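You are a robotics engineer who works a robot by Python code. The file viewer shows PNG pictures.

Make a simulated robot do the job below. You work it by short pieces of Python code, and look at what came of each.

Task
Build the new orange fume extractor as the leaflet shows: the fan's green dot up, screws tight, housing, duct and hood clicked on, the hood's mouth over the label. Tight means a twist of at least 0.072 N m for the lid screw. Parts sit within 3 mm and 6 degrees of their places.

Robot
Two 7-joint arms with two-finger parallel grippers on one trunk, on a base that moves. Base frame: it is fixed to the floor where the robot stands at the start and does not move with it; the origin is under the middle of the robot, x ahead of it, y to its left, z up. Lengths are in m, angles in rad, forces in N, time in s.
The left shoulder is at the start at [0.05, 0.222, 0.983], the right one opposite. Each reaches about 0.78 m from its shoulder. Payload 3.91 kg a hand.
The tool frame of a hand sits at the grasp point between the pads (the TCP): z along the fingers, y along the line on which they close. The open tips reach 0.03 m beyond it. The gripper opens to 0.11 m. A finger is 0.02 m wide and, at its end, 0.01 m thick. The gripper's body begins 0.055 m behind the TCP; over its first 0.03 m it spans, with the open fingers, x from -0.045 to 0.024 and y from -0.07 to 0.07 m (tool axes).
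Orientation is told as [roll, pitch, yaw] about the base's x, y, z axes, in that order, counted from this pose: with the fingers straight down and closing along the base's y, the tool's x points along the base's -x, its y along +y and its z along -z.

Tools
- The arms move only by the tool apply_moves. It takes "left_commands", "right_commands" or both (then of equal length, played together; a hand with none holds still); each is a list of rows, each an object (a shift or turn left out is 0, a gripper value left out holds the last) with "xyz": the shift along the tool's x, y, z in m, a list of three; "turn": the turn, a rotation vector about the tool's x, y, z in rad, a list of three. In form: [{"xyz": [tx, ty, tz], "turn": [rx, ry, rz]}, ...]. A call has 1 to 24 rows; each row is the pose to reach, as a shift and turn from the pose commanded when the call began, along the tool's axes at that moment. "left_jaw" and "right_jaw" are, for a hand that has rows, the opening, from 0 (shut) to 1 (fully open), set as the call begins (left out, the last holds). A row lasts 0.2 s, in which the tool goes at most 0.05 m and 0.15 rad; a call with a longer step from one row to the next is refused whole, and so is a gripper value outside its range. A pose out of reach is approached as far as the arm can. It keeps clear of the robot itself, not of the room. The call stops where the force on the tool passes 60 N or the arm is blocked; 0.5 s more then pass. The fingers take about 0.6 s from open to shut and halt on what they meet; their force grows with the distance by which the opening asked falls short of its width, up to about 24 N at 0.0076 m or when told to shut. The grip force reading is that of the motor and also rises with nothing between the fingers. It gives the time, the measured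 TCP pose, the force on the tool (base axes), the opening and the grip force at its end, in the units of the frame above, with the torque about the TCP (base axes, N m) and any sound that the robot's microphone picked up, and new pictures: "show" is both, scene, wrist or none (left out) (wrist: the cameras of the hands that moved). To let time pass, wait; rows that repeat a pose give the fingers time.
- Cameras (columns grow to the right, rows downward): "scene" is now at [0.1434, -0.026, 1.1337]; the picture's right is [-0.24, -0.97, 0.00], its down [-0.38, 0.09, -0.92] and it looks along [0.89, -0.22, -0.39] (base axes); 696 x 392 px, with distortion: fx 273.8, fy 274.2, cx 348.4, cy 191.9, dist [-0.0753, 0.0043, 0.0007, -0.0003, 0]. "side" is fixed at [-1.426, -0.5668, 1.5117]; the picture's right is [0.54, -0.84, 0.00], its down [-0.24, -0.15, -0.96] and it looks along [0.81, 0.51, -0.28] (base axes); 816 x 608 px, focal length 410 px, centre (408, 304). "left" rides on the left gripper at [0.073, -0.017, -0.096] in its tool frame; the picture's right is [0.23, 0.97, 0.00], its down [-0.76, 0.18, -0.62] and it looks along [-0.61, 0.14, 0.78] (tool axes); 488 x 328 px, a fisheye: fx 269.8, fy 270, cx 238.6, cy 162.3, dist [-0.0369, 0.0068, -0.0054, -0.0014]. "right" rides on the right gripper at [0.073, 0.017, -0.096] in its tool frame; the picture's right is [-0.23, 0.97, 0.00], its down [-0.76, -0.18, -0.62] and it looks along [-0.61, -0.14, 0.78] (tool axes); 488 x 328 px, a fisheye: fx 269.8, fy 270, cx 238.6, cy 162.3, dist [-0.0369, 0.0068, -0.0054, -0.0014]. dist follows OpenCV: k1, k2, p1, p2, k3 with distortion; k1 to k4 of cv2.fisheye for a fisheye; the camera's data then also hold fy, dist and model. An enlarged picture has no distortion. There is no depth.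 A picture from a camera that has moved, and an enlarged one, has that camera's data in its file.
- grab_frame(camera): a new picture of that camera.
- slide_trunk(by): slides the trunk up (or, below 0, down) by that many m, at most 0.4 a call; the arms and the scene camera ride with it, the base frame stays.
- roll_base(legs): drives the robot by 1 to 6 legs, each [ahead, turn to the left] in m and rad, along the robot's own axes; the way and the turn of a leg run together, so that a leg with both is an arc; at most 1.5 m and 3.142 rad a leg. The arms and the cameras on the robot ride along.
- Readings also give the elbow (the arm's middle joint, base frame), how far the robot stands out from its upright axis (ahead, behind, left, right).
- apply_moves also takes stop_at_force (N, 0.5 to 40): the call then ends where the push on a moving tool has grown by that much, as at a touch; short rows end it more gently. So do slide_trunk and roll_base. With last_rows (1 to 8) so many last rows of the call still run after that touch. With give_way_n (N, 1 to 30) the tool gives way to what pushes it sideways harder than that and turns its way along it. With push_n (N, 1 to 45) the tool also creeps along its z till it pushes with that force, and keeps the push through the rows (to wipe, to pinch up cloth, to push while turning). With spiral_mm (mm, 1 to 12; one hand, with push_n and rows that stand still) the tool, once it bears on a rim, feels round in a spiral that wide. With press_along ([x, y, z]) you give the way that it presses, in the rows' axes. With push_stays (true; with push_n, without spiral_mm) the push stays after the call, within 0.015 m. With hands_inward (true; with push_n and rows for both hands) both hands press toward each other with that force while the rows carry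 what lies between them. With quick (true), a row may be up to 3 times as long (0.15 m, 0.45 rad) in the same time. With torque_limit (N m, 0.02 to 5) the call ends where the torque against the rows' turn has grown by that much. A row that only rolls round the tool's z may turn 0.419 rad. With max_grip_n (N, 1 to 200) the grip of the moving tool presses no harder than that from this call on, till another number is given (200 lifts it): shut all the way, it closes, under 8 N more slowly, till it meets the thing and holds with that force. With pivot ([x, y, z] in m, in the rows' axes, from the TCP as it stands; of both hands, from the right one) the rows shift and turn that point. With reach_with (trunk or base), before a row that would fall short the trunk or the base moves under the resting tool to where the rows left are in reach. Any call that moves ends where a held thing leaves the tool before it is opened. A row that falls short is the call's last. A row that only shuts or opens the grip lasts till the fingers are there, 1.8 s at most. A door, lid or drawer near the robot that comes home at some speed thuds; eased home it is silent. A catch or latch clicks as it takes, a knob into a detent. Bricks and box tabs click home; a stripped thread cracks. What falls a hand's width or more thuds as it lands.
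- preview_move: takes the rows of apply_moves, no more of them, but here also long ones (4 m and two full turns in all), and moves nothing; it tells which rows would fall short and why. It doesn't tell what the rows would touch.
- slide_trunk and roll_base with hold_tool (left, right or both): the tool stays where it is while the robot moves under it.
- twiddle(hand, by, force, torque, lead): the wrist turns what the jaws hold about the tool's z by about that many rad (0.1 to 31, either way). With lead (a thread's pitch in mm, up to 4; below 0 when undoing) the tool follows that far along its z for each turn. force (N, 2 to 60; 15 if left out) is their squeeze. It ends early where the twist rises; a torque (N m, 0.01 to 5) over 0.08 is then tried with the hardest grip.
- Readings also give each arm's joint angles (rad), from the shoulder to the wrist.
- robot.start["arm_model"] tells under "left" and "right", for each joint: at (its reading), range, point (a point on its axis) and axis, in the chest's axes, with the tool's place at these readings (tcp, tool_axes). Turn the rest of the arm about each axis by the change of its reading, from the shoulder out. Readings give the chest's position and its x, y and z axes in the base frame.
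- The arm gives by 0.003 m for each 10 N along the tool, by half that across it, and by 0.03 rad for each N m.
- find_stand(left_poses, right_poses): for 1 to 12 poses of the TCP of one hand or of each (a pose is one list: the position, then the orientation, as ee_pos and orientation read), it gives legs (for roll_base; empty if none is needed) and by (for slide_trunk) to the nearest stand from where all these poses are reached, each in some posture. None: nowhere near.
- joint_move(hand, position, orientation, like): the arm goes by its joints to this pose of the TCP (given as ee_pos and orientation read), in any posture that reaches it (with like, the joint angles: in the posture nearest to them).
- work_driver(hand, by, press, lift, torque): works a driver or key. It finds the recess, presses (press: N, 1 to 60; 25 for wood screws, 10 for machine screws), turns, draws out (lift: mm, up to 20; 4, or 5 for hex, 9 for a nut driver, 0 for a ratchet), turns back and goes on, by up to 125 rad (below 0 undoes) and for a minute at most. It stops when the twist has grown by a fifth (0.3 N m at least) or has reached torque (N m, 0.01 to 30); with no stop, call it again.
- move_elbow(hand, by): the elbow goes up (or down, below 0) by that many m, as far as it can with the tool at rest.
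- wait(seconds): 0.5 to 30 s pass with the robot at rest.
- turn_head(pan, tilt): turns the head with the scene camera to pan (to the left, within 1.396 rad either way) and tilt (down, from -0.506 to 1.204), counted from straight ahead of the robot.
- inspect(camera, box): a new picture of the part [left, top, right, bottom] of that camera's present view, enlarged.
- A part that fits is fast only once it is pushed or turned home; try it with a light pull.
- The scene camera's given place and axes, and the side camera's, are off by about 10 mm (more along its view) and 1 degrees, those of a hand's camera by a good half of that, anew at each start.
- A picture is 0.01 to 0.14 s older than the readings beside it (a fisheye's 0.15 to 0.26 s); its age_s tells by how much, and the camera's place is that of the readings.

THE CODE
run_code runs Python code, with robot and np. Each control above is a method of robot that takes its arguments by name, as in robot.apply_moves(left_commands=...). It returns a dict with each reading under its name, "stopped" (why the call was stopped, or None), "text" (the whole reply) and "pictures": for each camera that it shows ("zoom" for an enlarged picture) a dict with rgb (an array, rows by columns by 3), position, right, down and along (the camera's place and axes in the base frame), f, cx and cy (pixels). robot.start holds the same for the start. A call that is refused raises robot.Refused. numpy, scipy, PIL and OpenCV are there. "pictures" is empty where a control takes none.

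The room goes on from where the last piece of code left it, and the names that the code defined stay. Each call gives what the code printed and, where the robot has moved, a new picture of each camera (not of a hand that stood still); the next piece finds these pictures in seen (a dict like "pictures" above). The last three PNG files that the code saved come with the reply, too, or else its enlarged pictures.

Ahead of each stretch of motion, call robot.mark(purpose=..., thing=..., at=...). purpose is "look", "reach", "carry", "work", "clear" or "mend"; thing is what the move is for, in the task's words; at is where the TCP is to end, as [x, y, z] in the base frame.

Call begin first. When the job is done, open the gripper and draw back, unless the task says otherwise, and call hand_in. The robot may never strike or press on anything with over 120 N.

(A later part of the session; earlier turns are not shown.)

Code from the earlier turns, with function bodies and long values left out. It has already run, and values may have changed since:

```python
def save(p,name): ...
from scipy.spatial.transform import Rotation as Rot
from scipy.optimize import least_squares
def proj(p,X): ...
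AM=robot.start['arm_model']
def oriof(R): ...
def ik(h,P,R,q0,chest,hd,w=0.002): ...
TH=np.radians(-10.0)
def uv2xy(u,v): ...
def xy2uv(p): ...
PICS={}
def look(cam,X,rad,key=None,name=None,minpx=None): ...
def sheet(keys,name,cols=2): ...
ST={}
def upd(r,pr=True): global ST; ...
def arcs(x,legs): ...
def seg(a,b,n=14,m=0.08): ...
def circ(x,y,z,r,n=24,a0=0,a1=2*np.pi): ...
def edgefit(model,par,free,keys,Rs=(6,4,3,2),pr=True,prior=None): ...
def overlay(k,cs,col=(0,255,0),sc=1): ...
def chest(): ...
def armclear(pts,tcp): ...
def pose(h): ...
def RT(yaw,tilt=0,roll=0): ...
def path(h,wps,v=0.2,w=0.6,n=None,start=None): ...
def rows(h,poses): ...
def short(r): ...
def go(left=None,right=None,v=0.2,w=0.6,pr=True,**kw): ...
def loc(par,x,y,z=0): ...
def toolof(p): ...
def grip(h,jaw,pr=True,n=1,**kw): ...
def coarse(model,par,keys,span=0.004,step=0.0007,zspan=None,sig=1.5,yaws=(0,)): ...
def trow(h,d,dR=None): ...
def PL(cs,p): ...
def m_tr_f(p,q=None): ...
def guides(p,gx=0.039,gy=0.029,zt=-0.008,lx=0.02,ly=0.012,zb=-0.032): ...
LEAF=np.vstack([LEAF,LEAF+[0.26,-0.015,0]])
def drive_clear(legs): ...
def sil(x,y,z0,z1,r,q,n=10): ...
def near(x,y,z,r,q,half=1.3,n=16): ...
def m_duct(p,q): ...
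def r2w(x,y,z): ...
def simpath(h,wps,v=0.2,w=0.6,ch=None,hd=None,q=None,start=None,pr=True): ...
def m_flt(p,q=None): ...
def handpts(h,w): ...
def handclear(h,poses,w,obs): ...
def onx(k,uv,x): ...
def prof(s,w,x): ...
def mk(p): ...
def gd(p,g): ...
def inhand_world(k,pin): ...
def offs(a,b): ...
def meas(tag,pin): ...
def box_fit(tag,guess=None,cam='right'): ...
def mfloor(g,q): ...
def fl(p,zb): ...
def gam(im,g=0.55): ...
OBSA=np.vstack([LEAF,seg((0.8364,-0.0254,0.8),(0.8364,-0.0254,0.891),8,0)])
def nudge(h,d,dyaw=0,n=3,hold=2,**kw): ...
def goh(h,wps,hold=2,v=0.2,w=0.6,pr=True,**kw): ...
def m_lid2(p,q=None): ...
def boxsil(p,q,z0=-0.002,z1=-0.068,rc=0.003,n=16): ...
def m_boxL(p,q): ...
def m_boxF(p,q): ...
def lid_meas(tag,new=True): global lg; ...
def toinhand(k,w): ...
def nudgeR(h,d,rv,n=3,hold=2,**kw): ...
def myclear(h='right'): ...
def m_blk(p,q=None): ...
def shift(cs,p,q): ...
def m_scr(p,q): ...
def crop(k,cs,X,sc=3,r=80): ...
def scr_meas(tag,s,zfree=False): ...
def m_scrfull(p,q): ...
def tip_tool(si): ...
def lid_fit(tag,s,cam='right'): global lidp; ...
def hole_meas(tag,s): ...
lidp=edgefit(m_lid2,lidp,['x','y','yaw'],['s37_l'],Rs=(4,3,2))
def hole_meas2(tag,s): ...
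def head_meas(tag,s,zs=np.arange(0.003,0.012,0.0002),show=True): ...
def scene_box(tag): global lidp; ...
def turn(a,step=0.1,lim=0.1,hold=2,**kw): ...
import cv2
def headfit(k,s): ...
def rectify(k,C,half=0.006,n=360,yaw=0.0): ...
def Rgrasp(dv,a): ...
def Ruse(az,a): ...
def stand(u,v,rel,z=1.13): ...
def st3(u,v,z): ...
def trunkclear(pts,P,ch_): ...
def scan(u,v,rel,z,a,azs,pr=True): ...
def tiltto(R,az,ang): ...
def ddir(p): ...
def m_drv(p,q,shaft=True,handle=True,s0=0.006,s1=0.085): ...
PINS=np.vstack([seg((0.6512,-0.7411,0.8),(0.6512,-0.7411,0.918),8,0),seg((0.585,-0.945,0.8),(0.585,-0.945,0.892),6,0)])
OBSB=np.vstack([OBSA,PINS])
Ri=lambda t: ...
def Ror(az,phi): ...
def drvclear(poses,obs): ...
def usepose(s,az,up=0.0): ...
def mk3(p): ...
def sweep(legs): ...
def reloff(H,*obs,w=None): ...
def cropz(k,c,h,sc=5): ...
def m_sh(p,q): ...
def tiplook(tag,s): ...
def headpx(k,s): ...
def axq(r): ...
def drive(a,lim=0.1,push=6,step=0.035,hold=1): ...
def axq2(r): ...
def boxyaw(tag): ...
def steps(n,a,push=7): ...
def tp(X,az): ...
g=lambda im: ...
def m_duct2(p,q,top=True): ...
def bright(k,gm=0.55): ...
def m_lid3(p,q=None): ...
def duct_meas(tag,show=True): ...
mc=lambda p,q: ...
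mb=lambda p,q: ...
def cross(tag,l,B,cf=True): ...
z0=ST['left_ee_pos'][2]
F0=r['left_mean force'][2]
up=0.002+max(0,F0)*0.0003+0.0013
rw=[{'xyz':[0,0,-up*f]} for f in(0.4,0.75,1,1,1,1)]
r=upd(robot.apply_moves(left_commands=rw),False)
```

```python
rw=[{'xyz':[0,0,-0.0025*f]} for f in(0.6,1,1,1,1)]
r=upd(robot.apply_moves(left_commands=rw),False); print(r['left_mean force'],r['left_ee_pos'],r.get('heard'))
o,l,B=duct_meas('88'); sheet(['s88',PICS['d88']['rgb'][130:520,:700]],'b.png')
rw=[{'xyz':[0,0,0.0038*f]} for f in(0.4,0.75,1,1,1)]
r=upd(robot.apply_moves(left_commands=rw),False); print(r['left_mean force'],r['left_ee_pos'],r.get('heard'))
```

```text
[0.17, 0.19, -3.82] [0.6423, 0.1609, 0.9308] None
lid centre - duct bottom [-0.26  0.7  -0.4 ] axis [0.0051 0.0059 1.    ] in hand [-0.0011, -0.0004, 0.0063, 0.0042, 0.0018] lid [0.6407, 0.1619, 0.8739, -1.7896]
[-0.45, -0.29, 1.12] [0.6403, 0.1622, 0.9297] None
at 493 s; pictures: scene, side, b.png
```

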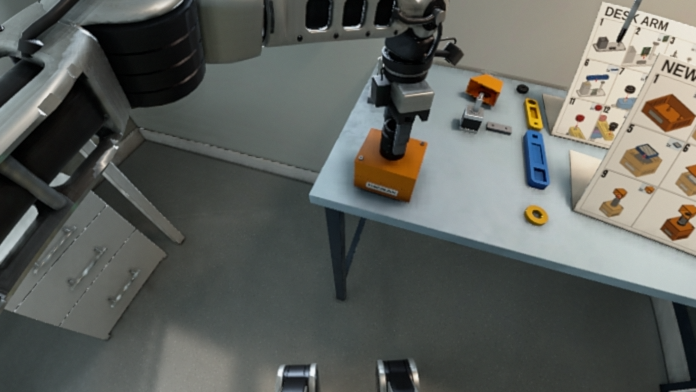

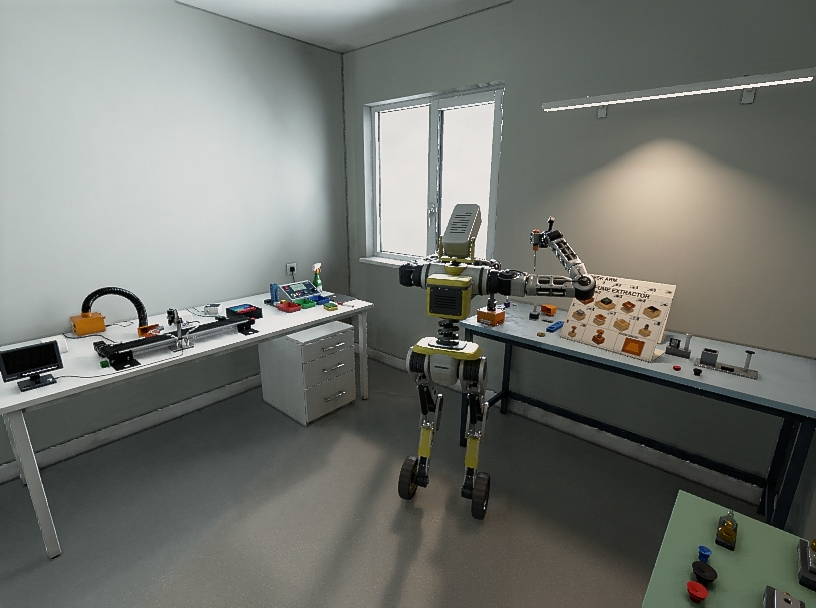

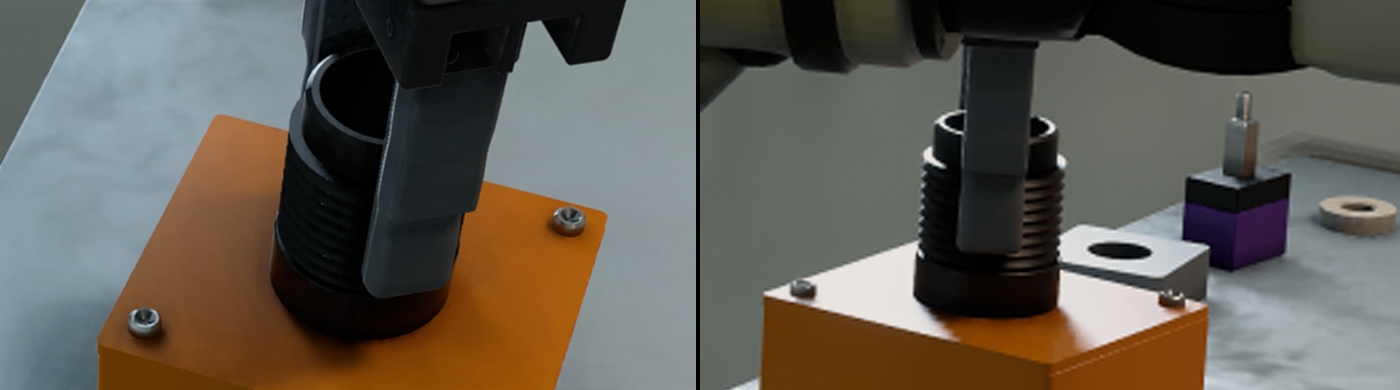

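```python
lidp.update(x=0.6412,y=0.1615,yaw=-1.79)
look('scene',[0.965,-0.08,0.83],0.07,'s89_hood'); look('side',[0.965,-0.08,0.83],0.07,'d89_hood')
# hood frame: origin on the socket axis at the top face; -y = mouth, x = along the mouth
def hood_c(p):
    f,b=-p['yf'],p['D']-p['yf']; return np.array([[-p['Wf']/2,f,0],[p['Wf']/2,f,0],[p['Wb']/2,b,0],[-p['Wb']/2,b,0]])
def m_hood(p,q,hole=True,sock=False):
    C=hood_c(p); dz=np.array([0,0,-p['Hb']]); cs=[seg(C[i],C[(i+1)%4],16,0.08) for i in range(4)]
    R=Rot.from_euler('xyz',[p.get('rx',0),p.get('ry',0),p['yaw']]).as_matrix(); c=R.T@(q['position']-[p['x'],p['y'],p['z']])
    vis=[np.cross(C[(i+1)%4]-C[i],[0,0,1])@(c-C[i])>0 for i in range(4)]
    for i in range(4):
        if vis[i]: cs.append(seg(C[i]+dz,C[(i+1)%4]+dz,16,0.08))
        if vis[i]!=vis[i-1]: cs.append(seg(C[i],C[i]+dz,10,0.1))
    if hole and vis[0]:
        h=circ(0,0,-p['Hb']+p['t'],p['rh'],60); t=(C[0][1]-h[:,1])/(c[1]-h[:,1]); X=h+t[:,None]*(c-h); ok=(X[:,2]<-p['t']-0.001)&(np.abs(X[:,0])<p['Wf']/2-0.003)
        cs.append(h)
    return PL(cs,p)
mouth=np.radians(143); hp=dict(x=0.9645,y=-0.0805,z=0.855,yaw=mouth+np.pi/2,Wf=0.087,Wb=0.0495,D=0.0545,yf=0.027,Hb=0.042,t=0.002,rh=0.0175,rx=0,ry=0)
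ks=['s62_hood','r50_hood','r51_hood','s1_hood','r4_hood','s89_hood']
mh=lambda p,q:m_hood(p,q,hole=False)
hp=coarse(mh,hp,ks[:3],span=0.004,step=0.001,zspan=0.002); hp=edgefit(mh,hp,['x','y','z','yaw','Wf','Wb','D','Hb'],ks,Rs=(10,7,5,3))
sheet([overlay(k,lambda q:m_hood(hp,q)) for k in('s62_hood','s1_hood','s89_hood')]+[PICS['d89_hood']['rgb'][100:490,:696]],'a.png'); sheet([overlay(k,lambda q:m_hood(hp,q)) for k in('r50_hood','r51_hood','r4_hood')],'b.png',3)
```

```text
{'x': 0.9629, 'y': -0.08, 'z': 0.8552, 'yaw': 4.0596, 'Wf': 0.0873, 'Wb': 0.0494, 'D': 0.0546, 'yf': 0.027, 'Hb': 0.0423, 't': 0.002, 'rh': 0.0175, 'rx': 0.0, 'ry': 0.0} n 513 med 0.24
at 493 s; pictures: a.png, b.png
```

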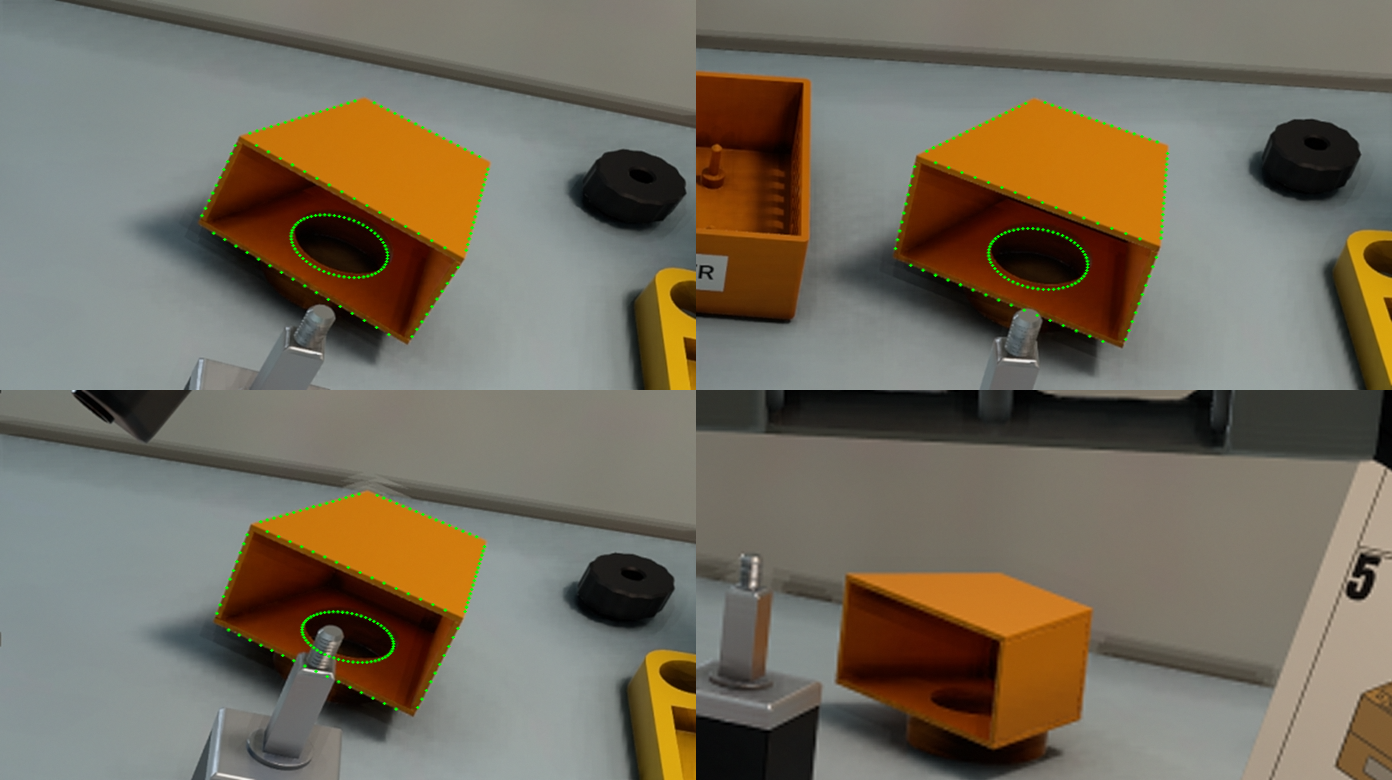

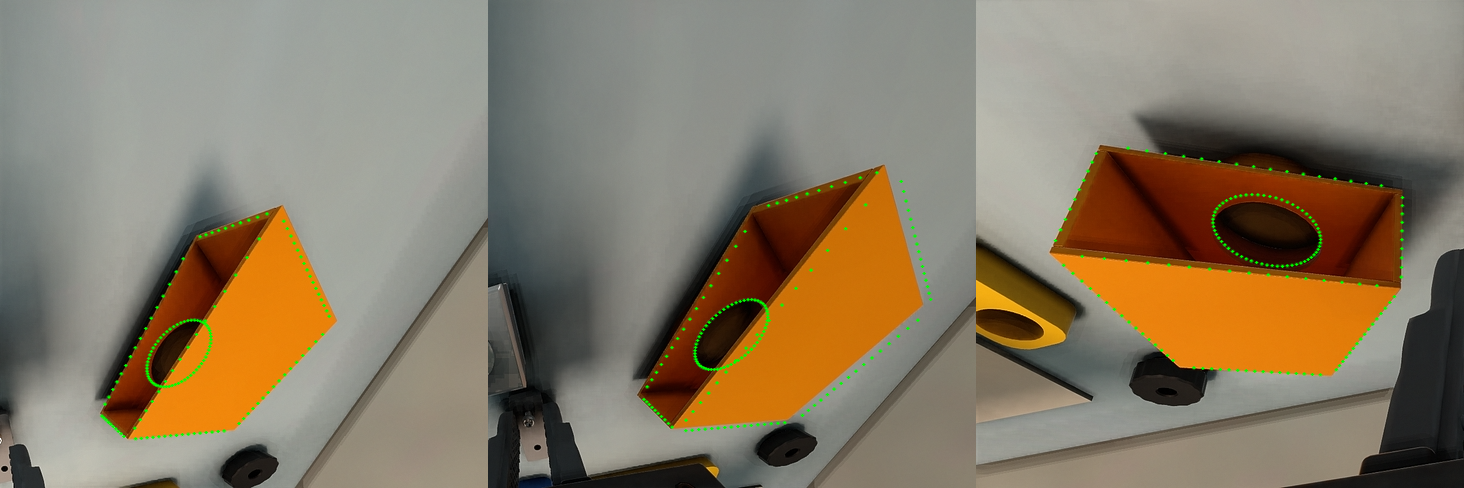

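```python
for k in('s62_hood','s1_hood','r4_hood'):
    h1=edgefit(mh,hp,['x','y','z','yaw'] if k[0]=='r' else ['x','y','yaw'],[k],Rs=(5,3,2),pr=False)
    mo=lambda p,q:PL([circ(p['a'],p['b'],-p['Hb']+p['t'],p['rh'],60)],p)
    h2=edgefit(mo,dict(h1,a=0,b=0),['a','b','rh'],[k],Rs=(5,3,2),pr=False); print(k,[round(float(h2[n]),4) for n in('x','y','z','yaw','a','b','rh')])
ch,hd=chest()
yH=hp['yaw']-np.pi; print('grasp yaw',yH)
PH=np.array([hp['x'],hp['y'],0.8552-0.049+0.03+0.0015]); print(PH)
yP=lidp['yaw']+np.pi; PP=np.array([lidp['x'],lidp['y'],0.9335+0.0423+0.02-0.0175]); print(yP,PP)
ql=np.array(ST['left_joint angles']); rg=np.array(AM['left']['range'])
for st in((-0.22,-0.5,-0.3),(-0.22,-0.55,-0.3),(-0.21,-0.55,-0.2),(-0.23,-0.52,-0.4),(-0.24,-0.58,-0.45)):
    ch_=st3(st[0],st[1],1.132); hd_=TH+st[2]; print('stand',st)
    for nm,Pp,y in(('hood',PH,yH),('put',PP,yP),('over',PP+[0,0,0.03],yP)):
        for y_ in(y,y-np.pi):
            q,e,pts=ik('left',Pp,RT(y_),np.array([1.5,0.8,-1.7,1.0,-1.5,1.3,-1.5 if y_==y else 1.5]) if nm=='hood' else np.array([1.9,2,-1.8,2.3,-1.6,1.7,-1 if y_==y else 2]),ch_,hd_); print('  ',nm,round(y_,2),round(e,4),q.round(2),'el',xy2uv(pts[3]).round(2),pts[3][2].round(2),round(armclear(pts,Pp),3),handclear('left',[(Pp,RT(y_))],0.075,OBSB))
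```

```text
s62_hood [0.9628, -0.08, 0.8552, 4.0597, -0.0, 0.002, 0.0163]
s1_hood [0.963, -0.0799, 0.8552, 4.06, 0.0001, 0.002, 0.0163]
r4_hood [0.963, -0.0802, 0.8552, 4.0573, -0.0001, 0.0025, 0.017]
grasp yaw 0.9180518572491216
[ 0.9629 -0.08    0.8377]
1.351592653589793 [0.6412 0.1615 0.9783]
stand (-0.22, -0.5, -0.3)
   hood 0.92 0.0 [ 1.42  0.58 -1.7   0.64 -1.47  1.34 -1.69] el [ 0.18 -0.24] 1.09 0.164 [0.054]
   hood -2.22 0.0 [ 1.42  0.58 -1.7   0.64 -1.47  1.34  1.45] el [ 0.18 -0.24] 1.09 0.164 [0.065]
   put 1.35 0.0 [ 1.92  2.12 -1.63  2.35 -1.53  1.87 -1.08] el [-0.15 -0.01] 1.08 0.397 [0.232]
   put -1.79 0.0 [ 1.92  2.12 -1.63  2.35 -1.53  1.87  2.06] el [-0.15 -0.01] 1.08 0.397 [0.232]
   over 1.35 0.0 [ 1.96  2.08 -1.54  2.33 -1.45  1.97 -1.05] el [-0.14 -0.01] 1.08 0.403 [0.241]
   over -1.79 0.0 [ 1.96  2.08 -1.54  2.33 -1.45  1.97  2.09] el [-0.14 -0.01] 1.08 0.403 [0.241]
stand (-0.22, -0.55, -0.3)
   hood 0.92 0.0 [ 1.41  0.66 -1.7   0.63 -1.46  1.34 -1.79] el [ 0.18 -0.26] 1.09 0.164 [0.054]
   hood -2.22 0.0 [ 1.42  0.66 -1.7   0.63 -1.46  1.34  1.35] el [ 0.18 -0.26] 1.09 0.164 [0.065]
   put 1.35 0.0 [ 1.9   2.19 -1.59  2.22 -1.58  1.88 -1.29] el [-0.17 -0.07] 1.08 0.397 [0.232]
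   put -1.79 0.0 [ 1.9   2.19 -1.59  2.22 -1.58  1.88  1.85] el [-0.17 -0.07] 1.08 0.397 [0.232]
   over 1.35 0.0 [ 1.93  2.15 -1.51  2.2  -1.51  1.99 -1.26] el [-0.16 -0.06] 1.08 0.403 [0.241]
   over -1.79 0.0 [ 1.93  2.15 -1.5   2.2  -1.51  1.98  1.88] el [-0.16 -0.06] 1.08 0.403 [0.241]
stand (-0.21, -0.55, -0.2)
   hood 0.92 0.0001 [ 1.41  0.47 -1.69  0.47 -1.47  1.36 -1.85] el [ 0.17 -0.28] 1.09 0.164 [0.054]
   hood -2.22 0.0001 [ 1.41  0.47 -1.69  0.47 -1.47  1.36  1.29] el [ 0.17 -0.28] 1.09 0.164 [0.065]
   put 1.35 0.0 [ 1.93  2.05 -1.66  2.22 -1.56  1.85 -1.24] el [-0.17 -0.05] 1.09 0.397 [0.232]
   put -1.79 0.0 [ 1.93  2.05 -1.66  2.22 -1.56  1.85  1.9 ] el [-0.17 -0.05] 1.09 0.397 [0.232]
   over 1.35 0.0 [ 1.97  2.01 -1.58  2.2  -1.5   1.95 -1.22] el [-0.16 -0.05] 1.09 0.403 [0.241]
   over -1.79 0.0 [ 1.96  2.01 -1.58  2.2  -1.5   1.95  1.92] el [-0.16 -0.05] 1.09 0.403 [0.241]
stand (-0.23, -0.52, -0.4)
   hood 0.92 0.0 [ 1.42  0.79 -1.71  0.75 -1.46  1.33 -1.69] el [ 0.18 -0.24] 1.1 0.164 [0.054]
   hood -2.22 0.0 [ 1.42  0.79 -1.71  0.75 -1.46  1.33  1.45] el [ 0.18 -0.24] 1.1 0.164 [0.065]
   put 1.35 0.0 [ 1.88  2.3  -1.55  2.29 -1.56  1.9  -1.23] el [-0.17 -0.05] 1.08 0.397 [0.232]
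   put -1.79 0.0 [ 1.88  2.3  -1.55  2.29 -1.56  1.9   1.92] el [-0.17 -0.05] 1.08 0.397 [0.232]
   over 1.35 0.0 [ 1.92  2.25 -1.45  2.27 -1.49  2.   -1.19] el [-0.15 -0.05] 1.08 0.403 [0.241]
   over -1.79 0.0 [ 1.91  2.25 -1.45  2.27 -1.49  2.    1.95] el [-0.15 -0.05] 1.08 0.403 [0.241]
stand (-0.24, -0.58, -0.45)
   hood 0.92 0.0 [ 1.39  0.92 -1.69  0.67 -1.43  1.33 -1.86] el [ 0.17 -0.28] 1.1 0.164 [0.054]
   hood -2.22 0.0 [ 1.39  0.92 -1.69  0.67 -1.43  1.32  1.28] el [ 0.17 -0.28] 1.1 0.164 [0.065]
   put 1.35 0.0 [ 1.83  2.39 -1.5   2.08 -1.62  1.88 -1.49] el [-0.18 -0.12] 1.08 0.38 [0.232]
   put -1.79 0.0 [ 1.83  2.39 -1.5   2.08 -1.62  1.88  1.66] el [-0.18 -0.12] 1.08 0.38 [0.232]
   over 1.35 0.0 [ 1.85  2.35 -1.4   2.06 -1.57  1.99 -1.47] el [-0.17 -0.12] 1.08 0.38 [0.241]
   over -1.79 0.0 [ 1.85  2.35 -1.4   2.07 -1.57  1.99  1.67] el [-0.17 -0.12] 1.08 0.38 [0.241]
at 493 s; pictures: none, as the robot has not moved
```

```python
c0=loc(hp,0,0.002); hp.update(x=c0[0],y=c0[1],yf=0.029,rh=0.0163); print(hp)
ch,hd=chest(); P,R=pose('left')
xt=np.r_[uv2xy(-0.22,-0.54),TH-0.33]; x0=np.array([ch[0],ch[1],hd])
def mk2(p): return [[p[0],p[1]],[p[2],xt[2]-hd-p[1]]]
s=least_squares(lambda p:np.r_[(arcs(x0,mk2(p))-xt)[:2],0.02*(p[0]+0.06)],[-0.06,-1.7,0.42]); legs=np.round(mk2(s.x),3).tolist(); print(legs)
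Pl=r2w(0.36,0.33,1.035); Rl=RT(hd+1.5)
wL=[(P+[0,0,0.05],R),(P+[-0.03,0.05,0.105],RT(1.9)),(Pl,Rl)]
ql=simpath('left',wL,pr=False); print(ql.round(2))
robot.mark(purpose='clear',thing='duct',at=list(Pl))
r=grip('left',0.68,n=1,pr=False)
r=go(left=wL)
DUCT=np.array([[lidp['x']+0.02*np.cos(a),lidp['y']+0.02*np.sin(a),z] for a in np.linspace(0,6.28,8) for z in(0.88,0.91,0.934)]); OBSB=np.vstack([OBSA,PINS,DUCT])
drive_clear(legs); sweep(legs)
b,im=boxyaw('s90'); print(b); save(im,'b.png')
```

```text
{'x': np.float64(0.9645149467564493), 'y': np.float64(-0.08120045248540016), 'z': np.float64(0.855235444580378), 'yaw': np.float64(4.059644510838915), 'Wf': np.float64(0.08728579420776211), 'Wb': np.float64(0.0493585354242217), 'D': np.float64(0.054630878880585015), 'yf': 0.029, 'Hb': np.float64(0.04229354805531498), 't': 0.002, 'rh': 0.0163, 'rx': 0, 'ry': 0}
[[-0.06, -2.063], [0.443, 1.355]]
[ 2.09  1.31 -1.83  2.04 -1.34  1.73 -0.91]
t 497.9 stopped: None
  > left joints allow a turn about the tool's z of: [2.094, -3.84]
  > stops so far: 2
  left [0.4275, 0.5584, 1.0379] [0.008, 0.003, 1.706] F [0.2, -1.1, 0.5] T [0.01, 0.0, -0.03] w 0.0746 g 0.1 
     q [2.058, 1.306, -1.791, 2.019, -1.34, 1.744, -0.918] el [0.1706, 0.6807, 1.1729]
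  right [0.6038, -0.0624, 1.2859] [-0.006, 1.455, -2.537] F [-0.8, -0.4, -0.4] T [-0.01, 0.0, 0.02] w 0.033 g 23.8 
     q [1.852, 1.644, -1.117, 2.189, 1.625, -0.754, -2.803] el [0.2898, -0.3394, 1.139]
  chest [0.1412, 0.1601, 1.1323]
[ 0.1074  0.1969 -1.8594] [-0.4387 -0.1932] 0.234
[ 0.2629 -0.1824 -0.5044] [-0.2198 -0.5398] 0.091
driver, right, left hand clearance; most right v; rear u [ 0.23   0.263  0.074 -0.8   -0.741]
driver, right, left hand clearance; most right v; rear u [ 0.178  0.253  0.06  -1.115 -0.655]
[ 0.6433  0.16   -1.7938]
at 498 s; pictures: scene, left, side, b.png
```

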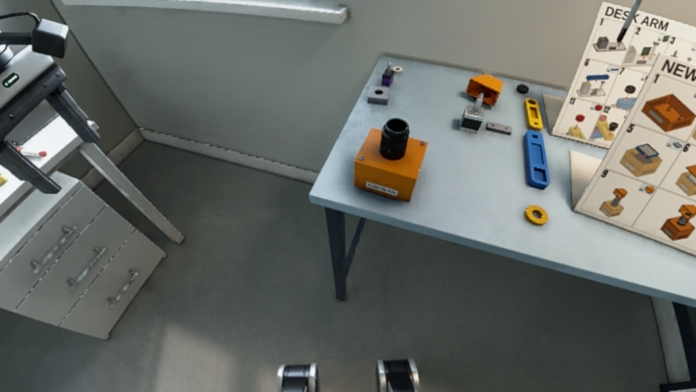

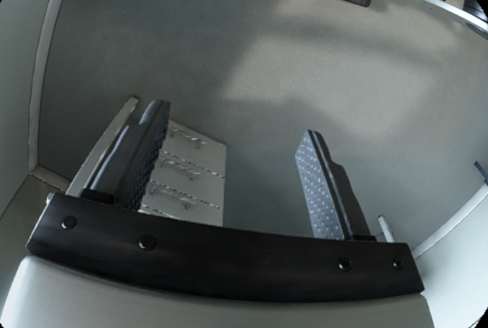

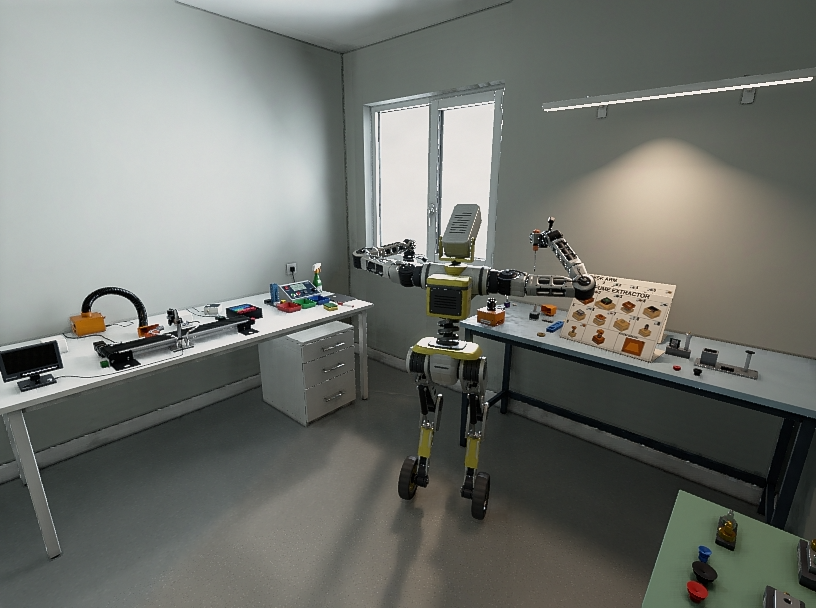

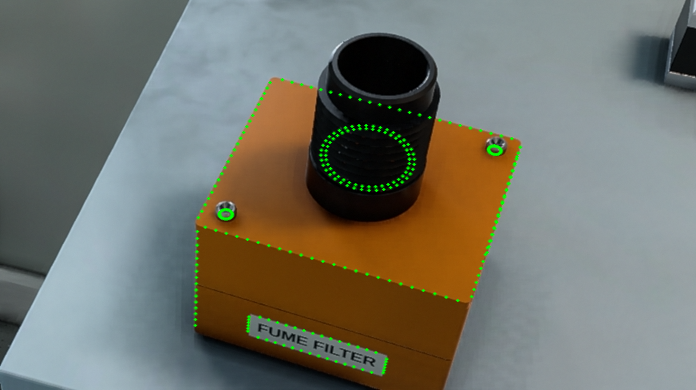

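```python
def mk2(p): return [[p[0],p[1]],[p[2],xt[2]-hd-p[1]]]
for t1 in(0.6,0.9,1.2):
    s=least_squares(lambda p:(arcs(x0,mk2([p[0],t1,p[1]]))-xt)[:2],[-0.4,0.4]); lg=np.round(mk2([s.x[0],t1,s.x[1]]),3).tolist(); print(lg); drive_clear(lg); sweep(lg)
for t1 in(-1.3,-1.45):
    def mk3(p): return [[-0.05,t1],[p[0],0.0],[p[1],xt[2]-hd-t1]]
    s=least_squares(lambda p:(arcs(x0,mk3(p))-xt)[:2],[0.3,0.1]); lg=np.round(mk3(s.x),3).tolist(); print(lg); drive_clear(lg); sweep(lg)
```

```text
[[-1.045, 0.6], [1.113, -1.308]]
[-0.7604 -0.3367  0.8036] [-1.2007 -0.8694] 0.326
[ 0.2634 -0.1824 -0.5044] [-0.2192 -0.5396] 0.176
driver, right, left hand clearance; most right v; rear u [ 0.245  0.263  0.369 -1.183 -1.47 ]
driver, right, left hand clearance; most right v; rear u [ 0.178  0.253  0.1   -1.183 -1.47 ]
[[-1.084, 0.9], [1.114, -1.608]]
[-0.6906 -0.477   1.1036] [-1.1076 -0.9955] 0.326
[ 0.2627 -0.1825 -0.5044] [-0.2199 -0.5399] 0.175
driver, right, left hand clearance; most right v; rear u [ 0.245  0.263  0.369 -1.311 -1.316]
driver, right, left hand clearance; most right v; rear u [ 0.178  0.253  0.099 -1.311 -1.316]
[[-1.108, 1.2], [1.098, -1.908]]
[-0.5826 -0.5905  1.4036] [-0.9815 -1.0885] 0.326
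[ 0.263  -0.1825 -0.5044] [-0.2196 -0.5398] 0.176
driver, right, left hand clearance; most right v; rear u [ 0.245  0.263  0.369 -1.379 -1.15 ]
driver, right, left hand clearance; most right v; rear u [ 0.178  0.253  0.094 -1.379 -1.169]
[[-0.05, -1.3], [0.464, 0.0], [-0.07, 0.592]]
[ 0.0992  0.1802 -1.0964] [-0.4439 -0.2111] 0.282
[ 0.3112 -0.2326 -1.0964] [-0.1635 -0.5808] 0.01
[ 0.2631 -0.1831 -0.5044] [-0.2194 -0.5404] 0.01
driver, right, left hand clearance; most right v; rear u [ 0.232  0.263  0.074 -0.8   -0.749]
driver, right, left hand clearance; most right v; rear u [ 0.412  0.437  0.002 -1.066 -0.723]
driver, right, left hand clearance; most right v; rear u [ 0.178  0.253  0.004 -1.119 -0.536]
[[-0.05, -1.45], [0.304, 0.0], [0.103, 0.742]]
[ 0.1015  0.1829 -1.2464] [-0.442 -0.208] 0.246
[ 0.1984 -0.1053 -1.2464] [-0.2966 -0.475 ] 0.059
[ 0.2629 -0.1825 -0.5044] [-0.2197 -0.5399] 0.024
driver, right, left hand clearance; most right v; rear u [ 0.231  0.263  0.074 -0.8   -0.745]
driver, right, left hand clearance; most right v; rear u [ 0.566  0.598  0.037 -0.909 -0.695]
driver, right, left hand clearance; most right v; rear u [ 0.178  0.253  0.005 -1.116 -0.57 ]
at 498 s; pictures: none, as the robot has not moved
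```

```python
for t1,s1_ in((1.0,-0.06),(1.15,-0.05)):
    def mk3(p): return [[s1_,t1],[p[0],0.0],[p[1],xt[2]-hd-t1]]
    s=least_squares(lambda p:(arcs(x0,mk3(p))-xt)[:2],[-0.4,0.3]); lg=np.round(mk3(s.x),3).tolist(); print(lg); drive_clear(lg); sweep(lg)
```

```text
[[-0.06, 1.0], [-0.456, 0.0], [0.397, -1.708]]
[0.0973 0.1229 1.2036] [-0.4358 -0.2679] 0.243
[-0.0664 -0.3027  1.2036] [-0.5231 -0.7154] 0.237
[ 0.2629 -0.1827 -0.5044] [-0.2197 -0.54  ] 0.175
driver, right, left hand clearance; most right v; rear u [ 0.189  0.263  0.369 -0.652 -0.724]
driver, right, left hand clearance; most right v; rear u [ 0.249  0.323  0.722 -1.025 -0.706]
driver, right, left hand clearance; most right v; rear u [ 0.141  0.225  0.077 -1.116 -0.759]
[[-0.05, 1.15], [-0.432, 0.0], [0.316, -1.858]]
[0.1075 0.1269 1.3536] [-0.4264 -0.2621] 0.239
[ 0.0144 -0.295   1.3536] [-0.4448 -0.6937] 0.197
[ 0.2627 -0.1827 -0.5044] [-0.2198 -0.5401] 0.175
driver, right, left hand clearance; most right v; rear u [ 0.189  0.263  0.369 -0.652 -0.721]
driver, right, left hand clearance; most right v; rear u [ 0.263  0.328  0.742 -0.989 -0.587]
driver, right, left hand clearance; most right v; rear u [ 0.115  0.205  0.075 -1.116 -0.691]
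at 498 s; pictures: none, as the robot has not moved
```

```python
robot.mark(purpose='reach',thing='hood',at=[hp['x'],hp['y'],0.838])
r=upd(robot.roll_base(legs=lg),False); short(r); ch,hd=chest(); print(xy2uv(ch),hd-TH,myclear('left'),myclear('right'))
r=upd(robot.turn_head(pan=0.9,tilt=0.8),False)
look('scene',[0.965,-0.08,0.83],0.07,'s91_hood')
h1=coarse(mh,hp,['s91_hood'],span=0.004,step=0.0005,zspan=0.00001); h1=edgefit(mh,h1,['x','y','yaw'],['s91_hood'],Rs=(5,3,2)); save(overlay('s91_hood',lambda q:m_hood(h1,q)),'a.png')
```

```text
t 507.9 stopped: None
  > stops so far: 2
  > cut short: leg 3
  left [0.7291, -0.0958, 1.0351] [0.009, 0.001, 0.956] F [0.3, 0.1, 0.1] T [-0.01, 0.01, -0.01] w 0.0746 g 0.1 
     q [2.054, 1.306, -1.787, 2.023, -1.342, 1.747, -0.923] el [0.6245, 0.1665, 1.1742]
  right [0.4417, -0.6734, 1.2859] [-0.003, 1.457, 3.009] F [-0.1, -0.1, -1.7] T [0.02, 0.0, -0.02] w 0.033 g 24.0 
     q [1.848, 1.646, -1.114, 2.189, 1.628, -0.754, -2.805] el [0.0188, -0.6624, 1.1381]
  chest [0.249, -0.1959, 1.132]
[-0.2311 -0.5555] -0.3637771991802934 0.14907009039928387 0.2993973855140779
{'x': 0.9644, 'y': -0.0818, 'z': 0.8552, 'yaw': 4.061, 'Wf': 0.0873, 'Wb': 0.0494, 'D': 0.0546, 'yf': 0.029, 'Hb': 0.0423, 't': 0.002, 'rh': 0.0163, 'rx': 0.0, 'ry': 0.0} n 116 med 0.21
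at 510 s; pictures: scene, right, left, side, a.png
```

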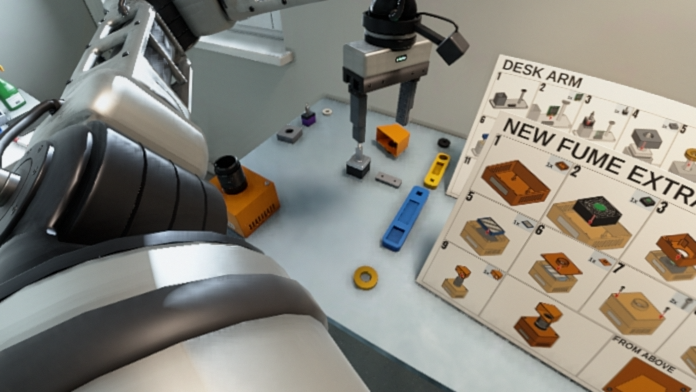

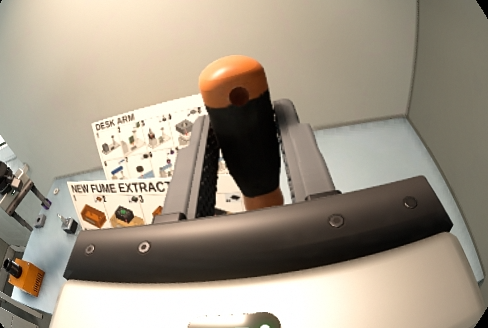

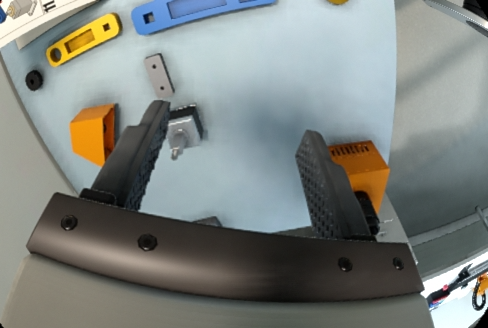

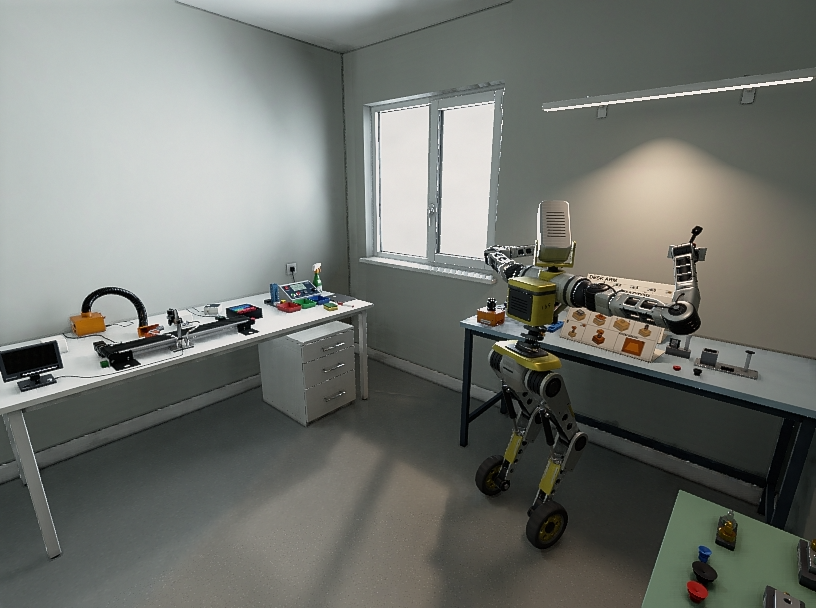

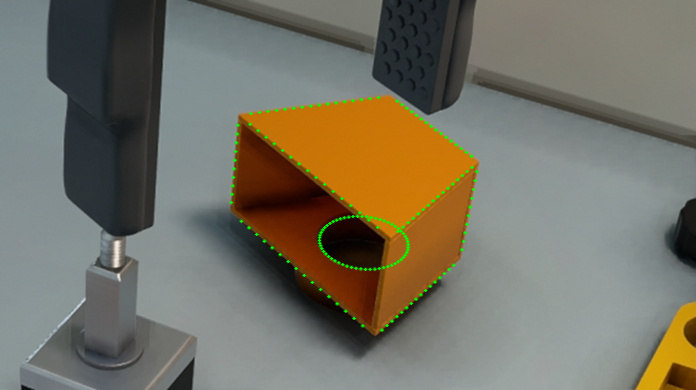

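```python
print([ (k,v) for k,v in ST.items() if 'cut' in k])
hp=h1; yH=hp['yaw']-np.pi; RH=RT(yH)
Hm=loc(hp,0,hp['D']/2-hp['yf']); PH=np.array([Hm[0],Hm[1],0.8552-0.049+0.0315]); print(PH,yH)
wH=[(np.array([0.88,-0.075,1.0]),RT(yH+0.02)),(PH+[-0.006,0,0.10],RH),(PH+[0,0,0.062],RH)]
ql=simpath('left',wH+[(PH,RH)]); print(ql.round(2)); print(handclear('left',path('left',wH+[(PH,RH)]),0.075,OBSB))
print(robot.preview_move(left_commands=rows('left',path('left',wH+[(PH,RH)])))['text'])
p=robot.grab_frame(camera='scene')['pictures']['scene']; im=p['rgb'].copy()
for u in proj(p,LEAF): cv2.circle(im,(int(u[0]),int(u[1])),1,(0,255,0),-1)
save(cv2.resize(im,None,fx=2,fy=2),'c.png')
```

```text
[('cut short', 'leg 3')]
[ 0.9631 -0.0808  0.8377] 0.9193841905189934
[[ 0.     0.08  -0.136  1.173  0.156 -1.007]
 [ 0.     0.087 -0.141  1.174  0.167 -1.104]
 [ 0.     0.096 -0.15   1.175  0.181 -1.209]
 [ 0.     0.108 -0.162  1.176  0.199 -1.315]
 [ 0.     0.124 -0.179  1.175  0.195 -1.423]
 [ 0.     0.144 -0.206  1.17   0.178 -1.551]
 [ 0.     0.162 -0.236  1.158  0.167 -1.679]
 [ 0.     0.17  -0.252  1.143  0.165 -1.746]
 [ 0.     0.174 -0.259  1.126  0.164 -1.771]
 [ 0.     0.175 -0.265  1.112  0.164 -1.791]
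 [ 0.     0.176 -0.273  1.1    0.164 -1.814]]
[ 1.45  0.74 -1.83  0.63 -1.34  1.3  -1.81]
[0.079 0.076 0.082 0.094 0.08  0.077 0.083 0.08  0.066 0.058 0.053]
every row is in reach
at 510 s; pictures: scene, side, c.png
```

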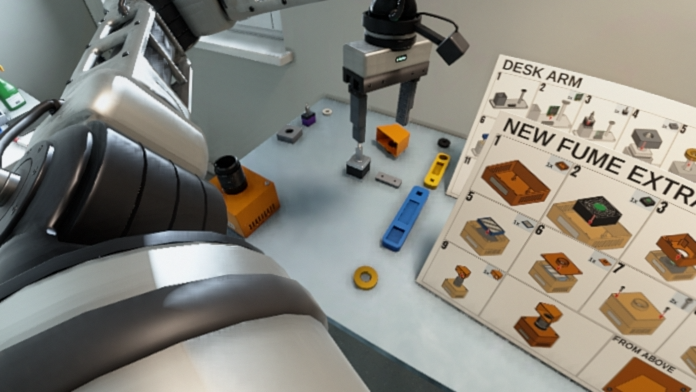

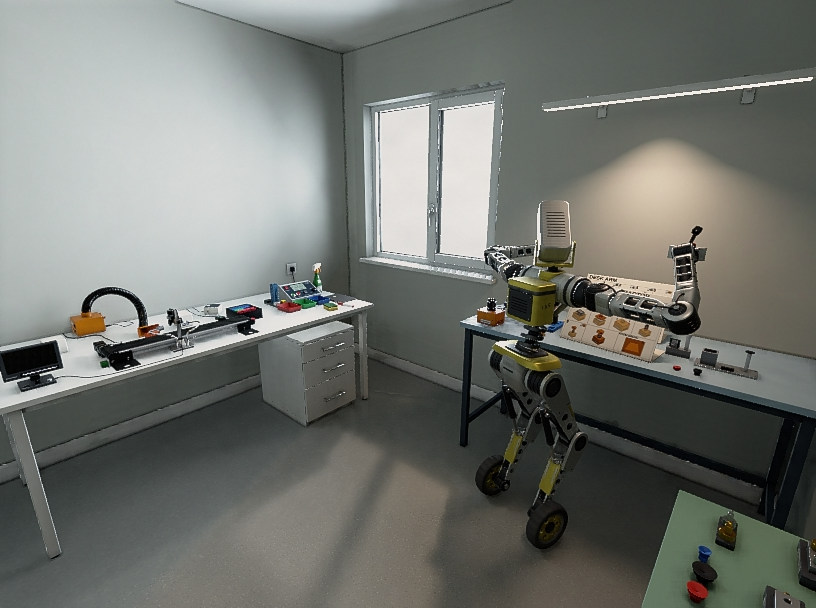

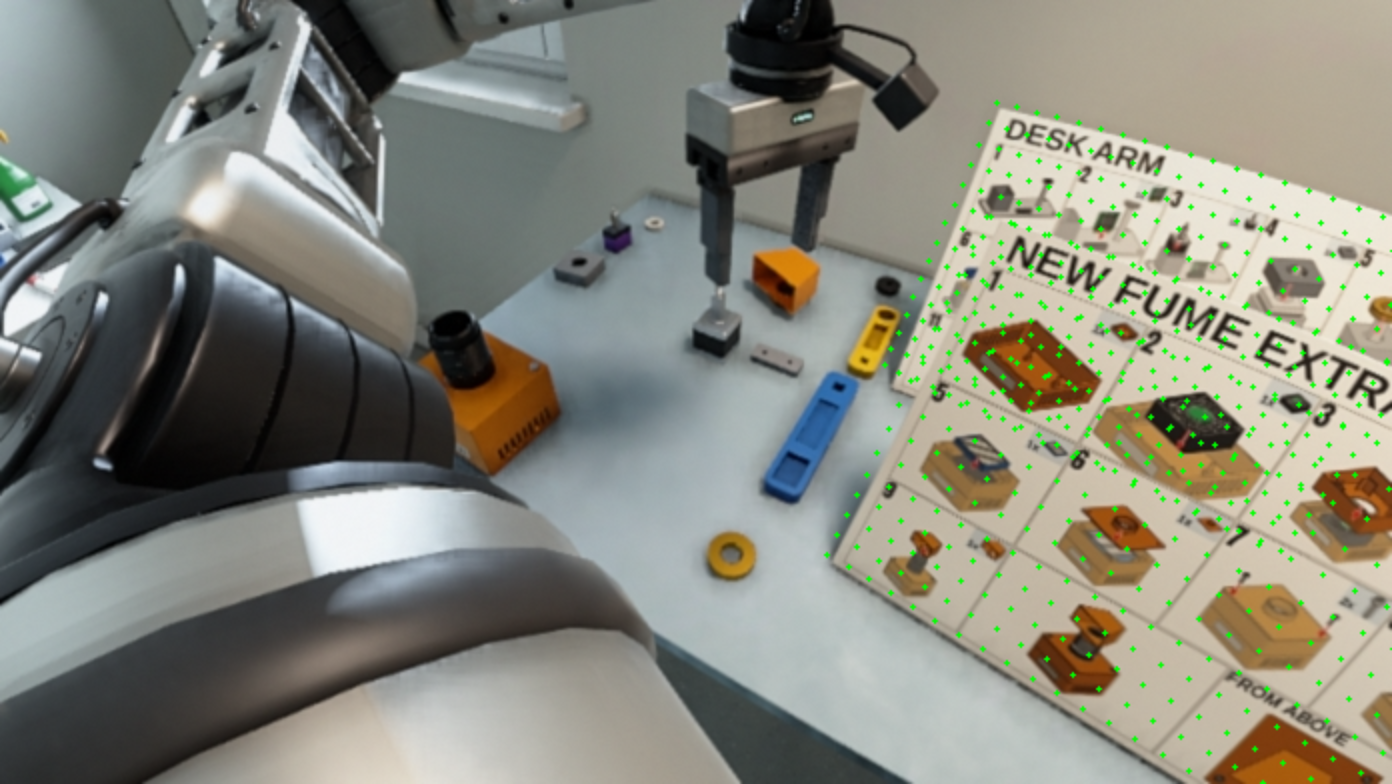

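```python
r=goh('left',wH,hold=2); print(myclear('left'))
def hood_meas(tag,h):
    look('left',loc(h,0,0,-0.02),0.065,'l'+tag)
    h=coarse(mh,h,['l'+tag],span=0.004,step=0.0005,zspan=0.002); h=edgefit(mh,h,['x','y','z','yaw'],['l'+tag],Rs=(6,4,3,2),pr=False)
    Pt,Rt=toolof('l'+tag); o=loc(h,0,h['D']/2-h['yf'])-Pt
    print('hood top middle - TCP',(1000*o).round(2),'in tool',(1000*Rt.T@o).round(2),'dyaw',round(h['yaw']-np.pi-oriof(Rt)[2],4),'ori',oriof(Rt),[round(float(h[k]),4) for k in('x','y','z','yaw')])
    return h,o,h['yaw']-np.pi-oriof(Rt)[2]
h2,o,dy=hood_meas('92',hp); look('scene',[0.965,-0.08,0.85],0.08,'s92_hood')
sheet([overlay('l92',lambda q:mh(h2,q)),'s92_hood'],'a.png')
```

```text
t 511.9 stopped: None
  > left joints allow a turn about the tool's z of: [1.222, -4.712]
  > stops so far: 2
  left [0.9616, -0.08, 0.8999] [0.0, 0.0, 0.918] F [0.2, -0.3, 0.2] T [0.01, 0.02, 0.0] w 0.0746 g 0.0 
     q [1.593, 0.801, -1.836, 0.742, -1.375, 1.415, -1.763] el [0.6969, 0.0289, 1.1296]
  right [0.4414, -0.6738, 1.2859] [-0.003, 1.455, 3.007] F [0.6, 0.9, -0.8] T [0.0, 0.01, 0.0] w 0.033 g 24.2 
     q [1.85, 1.644, -1.112, 2.187, 1.63, -0.756, -2.805] el [0.019, -0.6642, 1.1387]
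  chest [0.2478, -0.195, 1.1298]
0.16337771563277095
hood top middle - TCP [  0.85   0.7  -43.91] in tool [-1.08 -0.29 43.91] dyaw 0.0002 ori [0.0007 0.0002 0.9186] [0.9632, -0.0808, 0.8555, 4.0603]
at 512 s; pictures: scene, left, side, a.png
```

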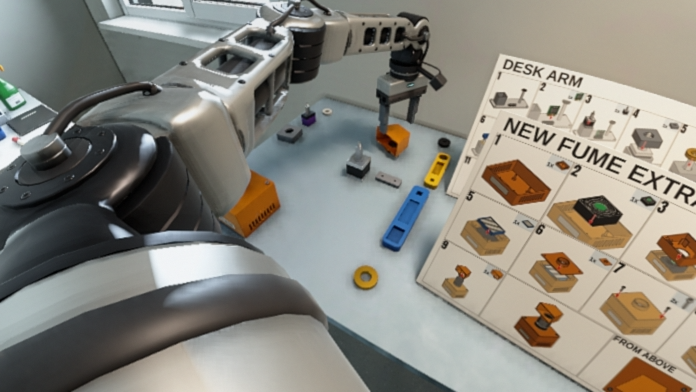

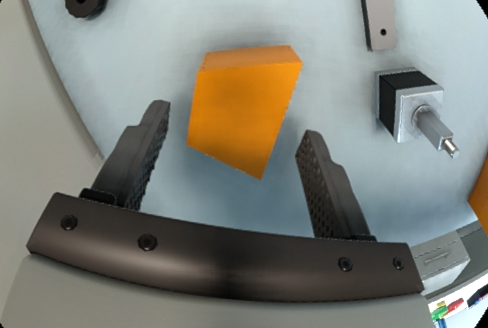

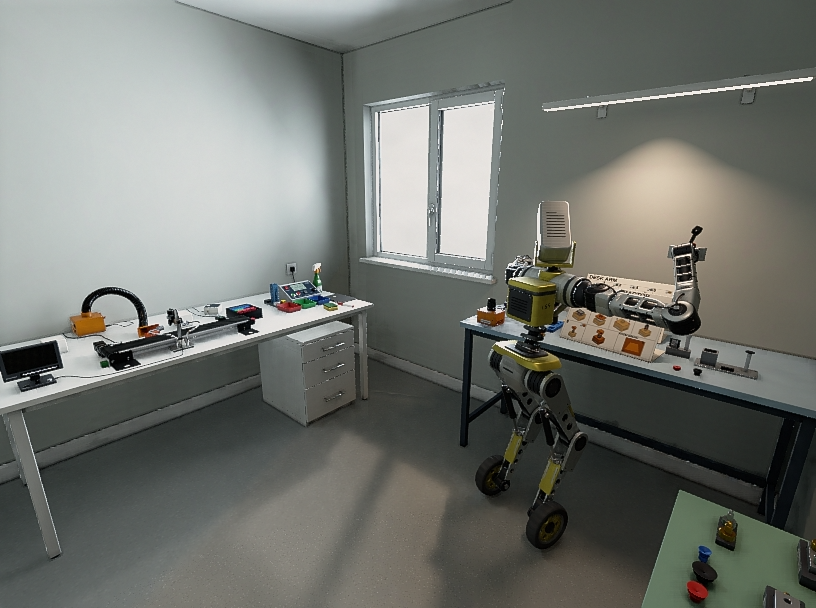

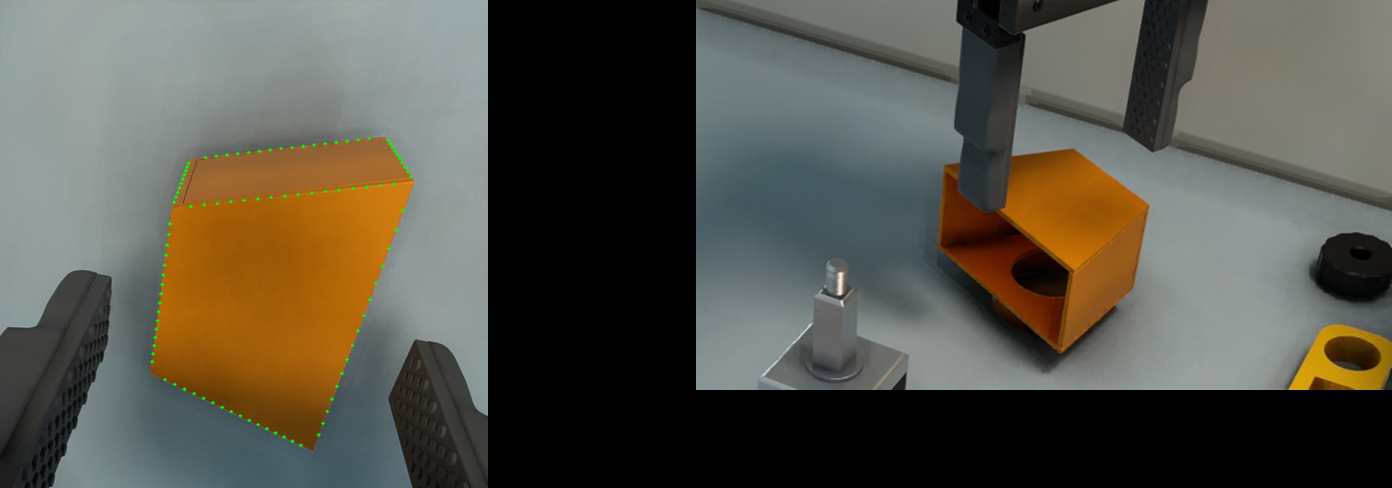

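```python
r=nudge('left',[0.0008,0.0006,-0.062],n=5,hold=1); print(r['left_ee_pos'],r['left_ft_force'],myclear('left'))
h3,o,dy=hood_meas('93',h2)
if abs(o[2]-0.018)<0.003 and np.linalg.norm(o[:2])<0.003:
    r=grip('left',0.0,n=4); print(r['left_mean force'])
    h4,o,dy=hood_meas('94',h3); look('scene',[0.965,-0.08,0.84],0.07,'s94_hood')
    sheet([overlay('l94',lambda q:mh(h4,q)),'s94_hood'],'a.png')
```

```text
[0.965, -0.0798, 0.8367] [-0.7, -0.2, -0.2] 0.164775390582161
hood top middle - TCP [-0.8   0.53 17.23] in tool [  0.06   0.95 -17.23] dyaw 0.0006 ori [-0.0003 -0.0002  0.9193] [0.9653, -0.081, 0.8538, 4.0615]
t 514.5 stopped: None
  > left joints allow a turn about the tool's z of: [1.047, -4.887]
  > stops so far: 2
  left [0.9646, -0.0793, 0.8375] [0.0, 0.0, 0.918] F [-0.1, -0.8, -0.1] T [0.0, 0.01, -0.01] w 0.0542 g 24.1 
     q [1.452, 0.738, -1.817, 0.62, -1.353, 1.311, -1.822] el [0.6983, 0.01, 1.0996]
  right [0.4416, -0.6738, 1.2858] [-0.005, 1.456, 3.006] F [1.0, -0.4, 0.0] T [0.0, 0.02, 0.0] w 0.033 g 23.9 
     q [1.85, 1.644, -1.112, 2.187, 1.63, -0.757, -2.805] el [0.019, -0.6642, 1.1387]
  chest [0.2479, -0.1949, 1.1298]
[0.08, 0.0, 0.1]
hood top middle - TCP [-0.18 -0.59 18.11] in tool [  0.59  -0.19 -18.11] dyaw 0.0031 ori [0.0013 0.0004 0.9192] [0.9655, -0.0829, 0.8553, 4.0639]
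at 515 s; pictures: scene, left, side, a.png
```

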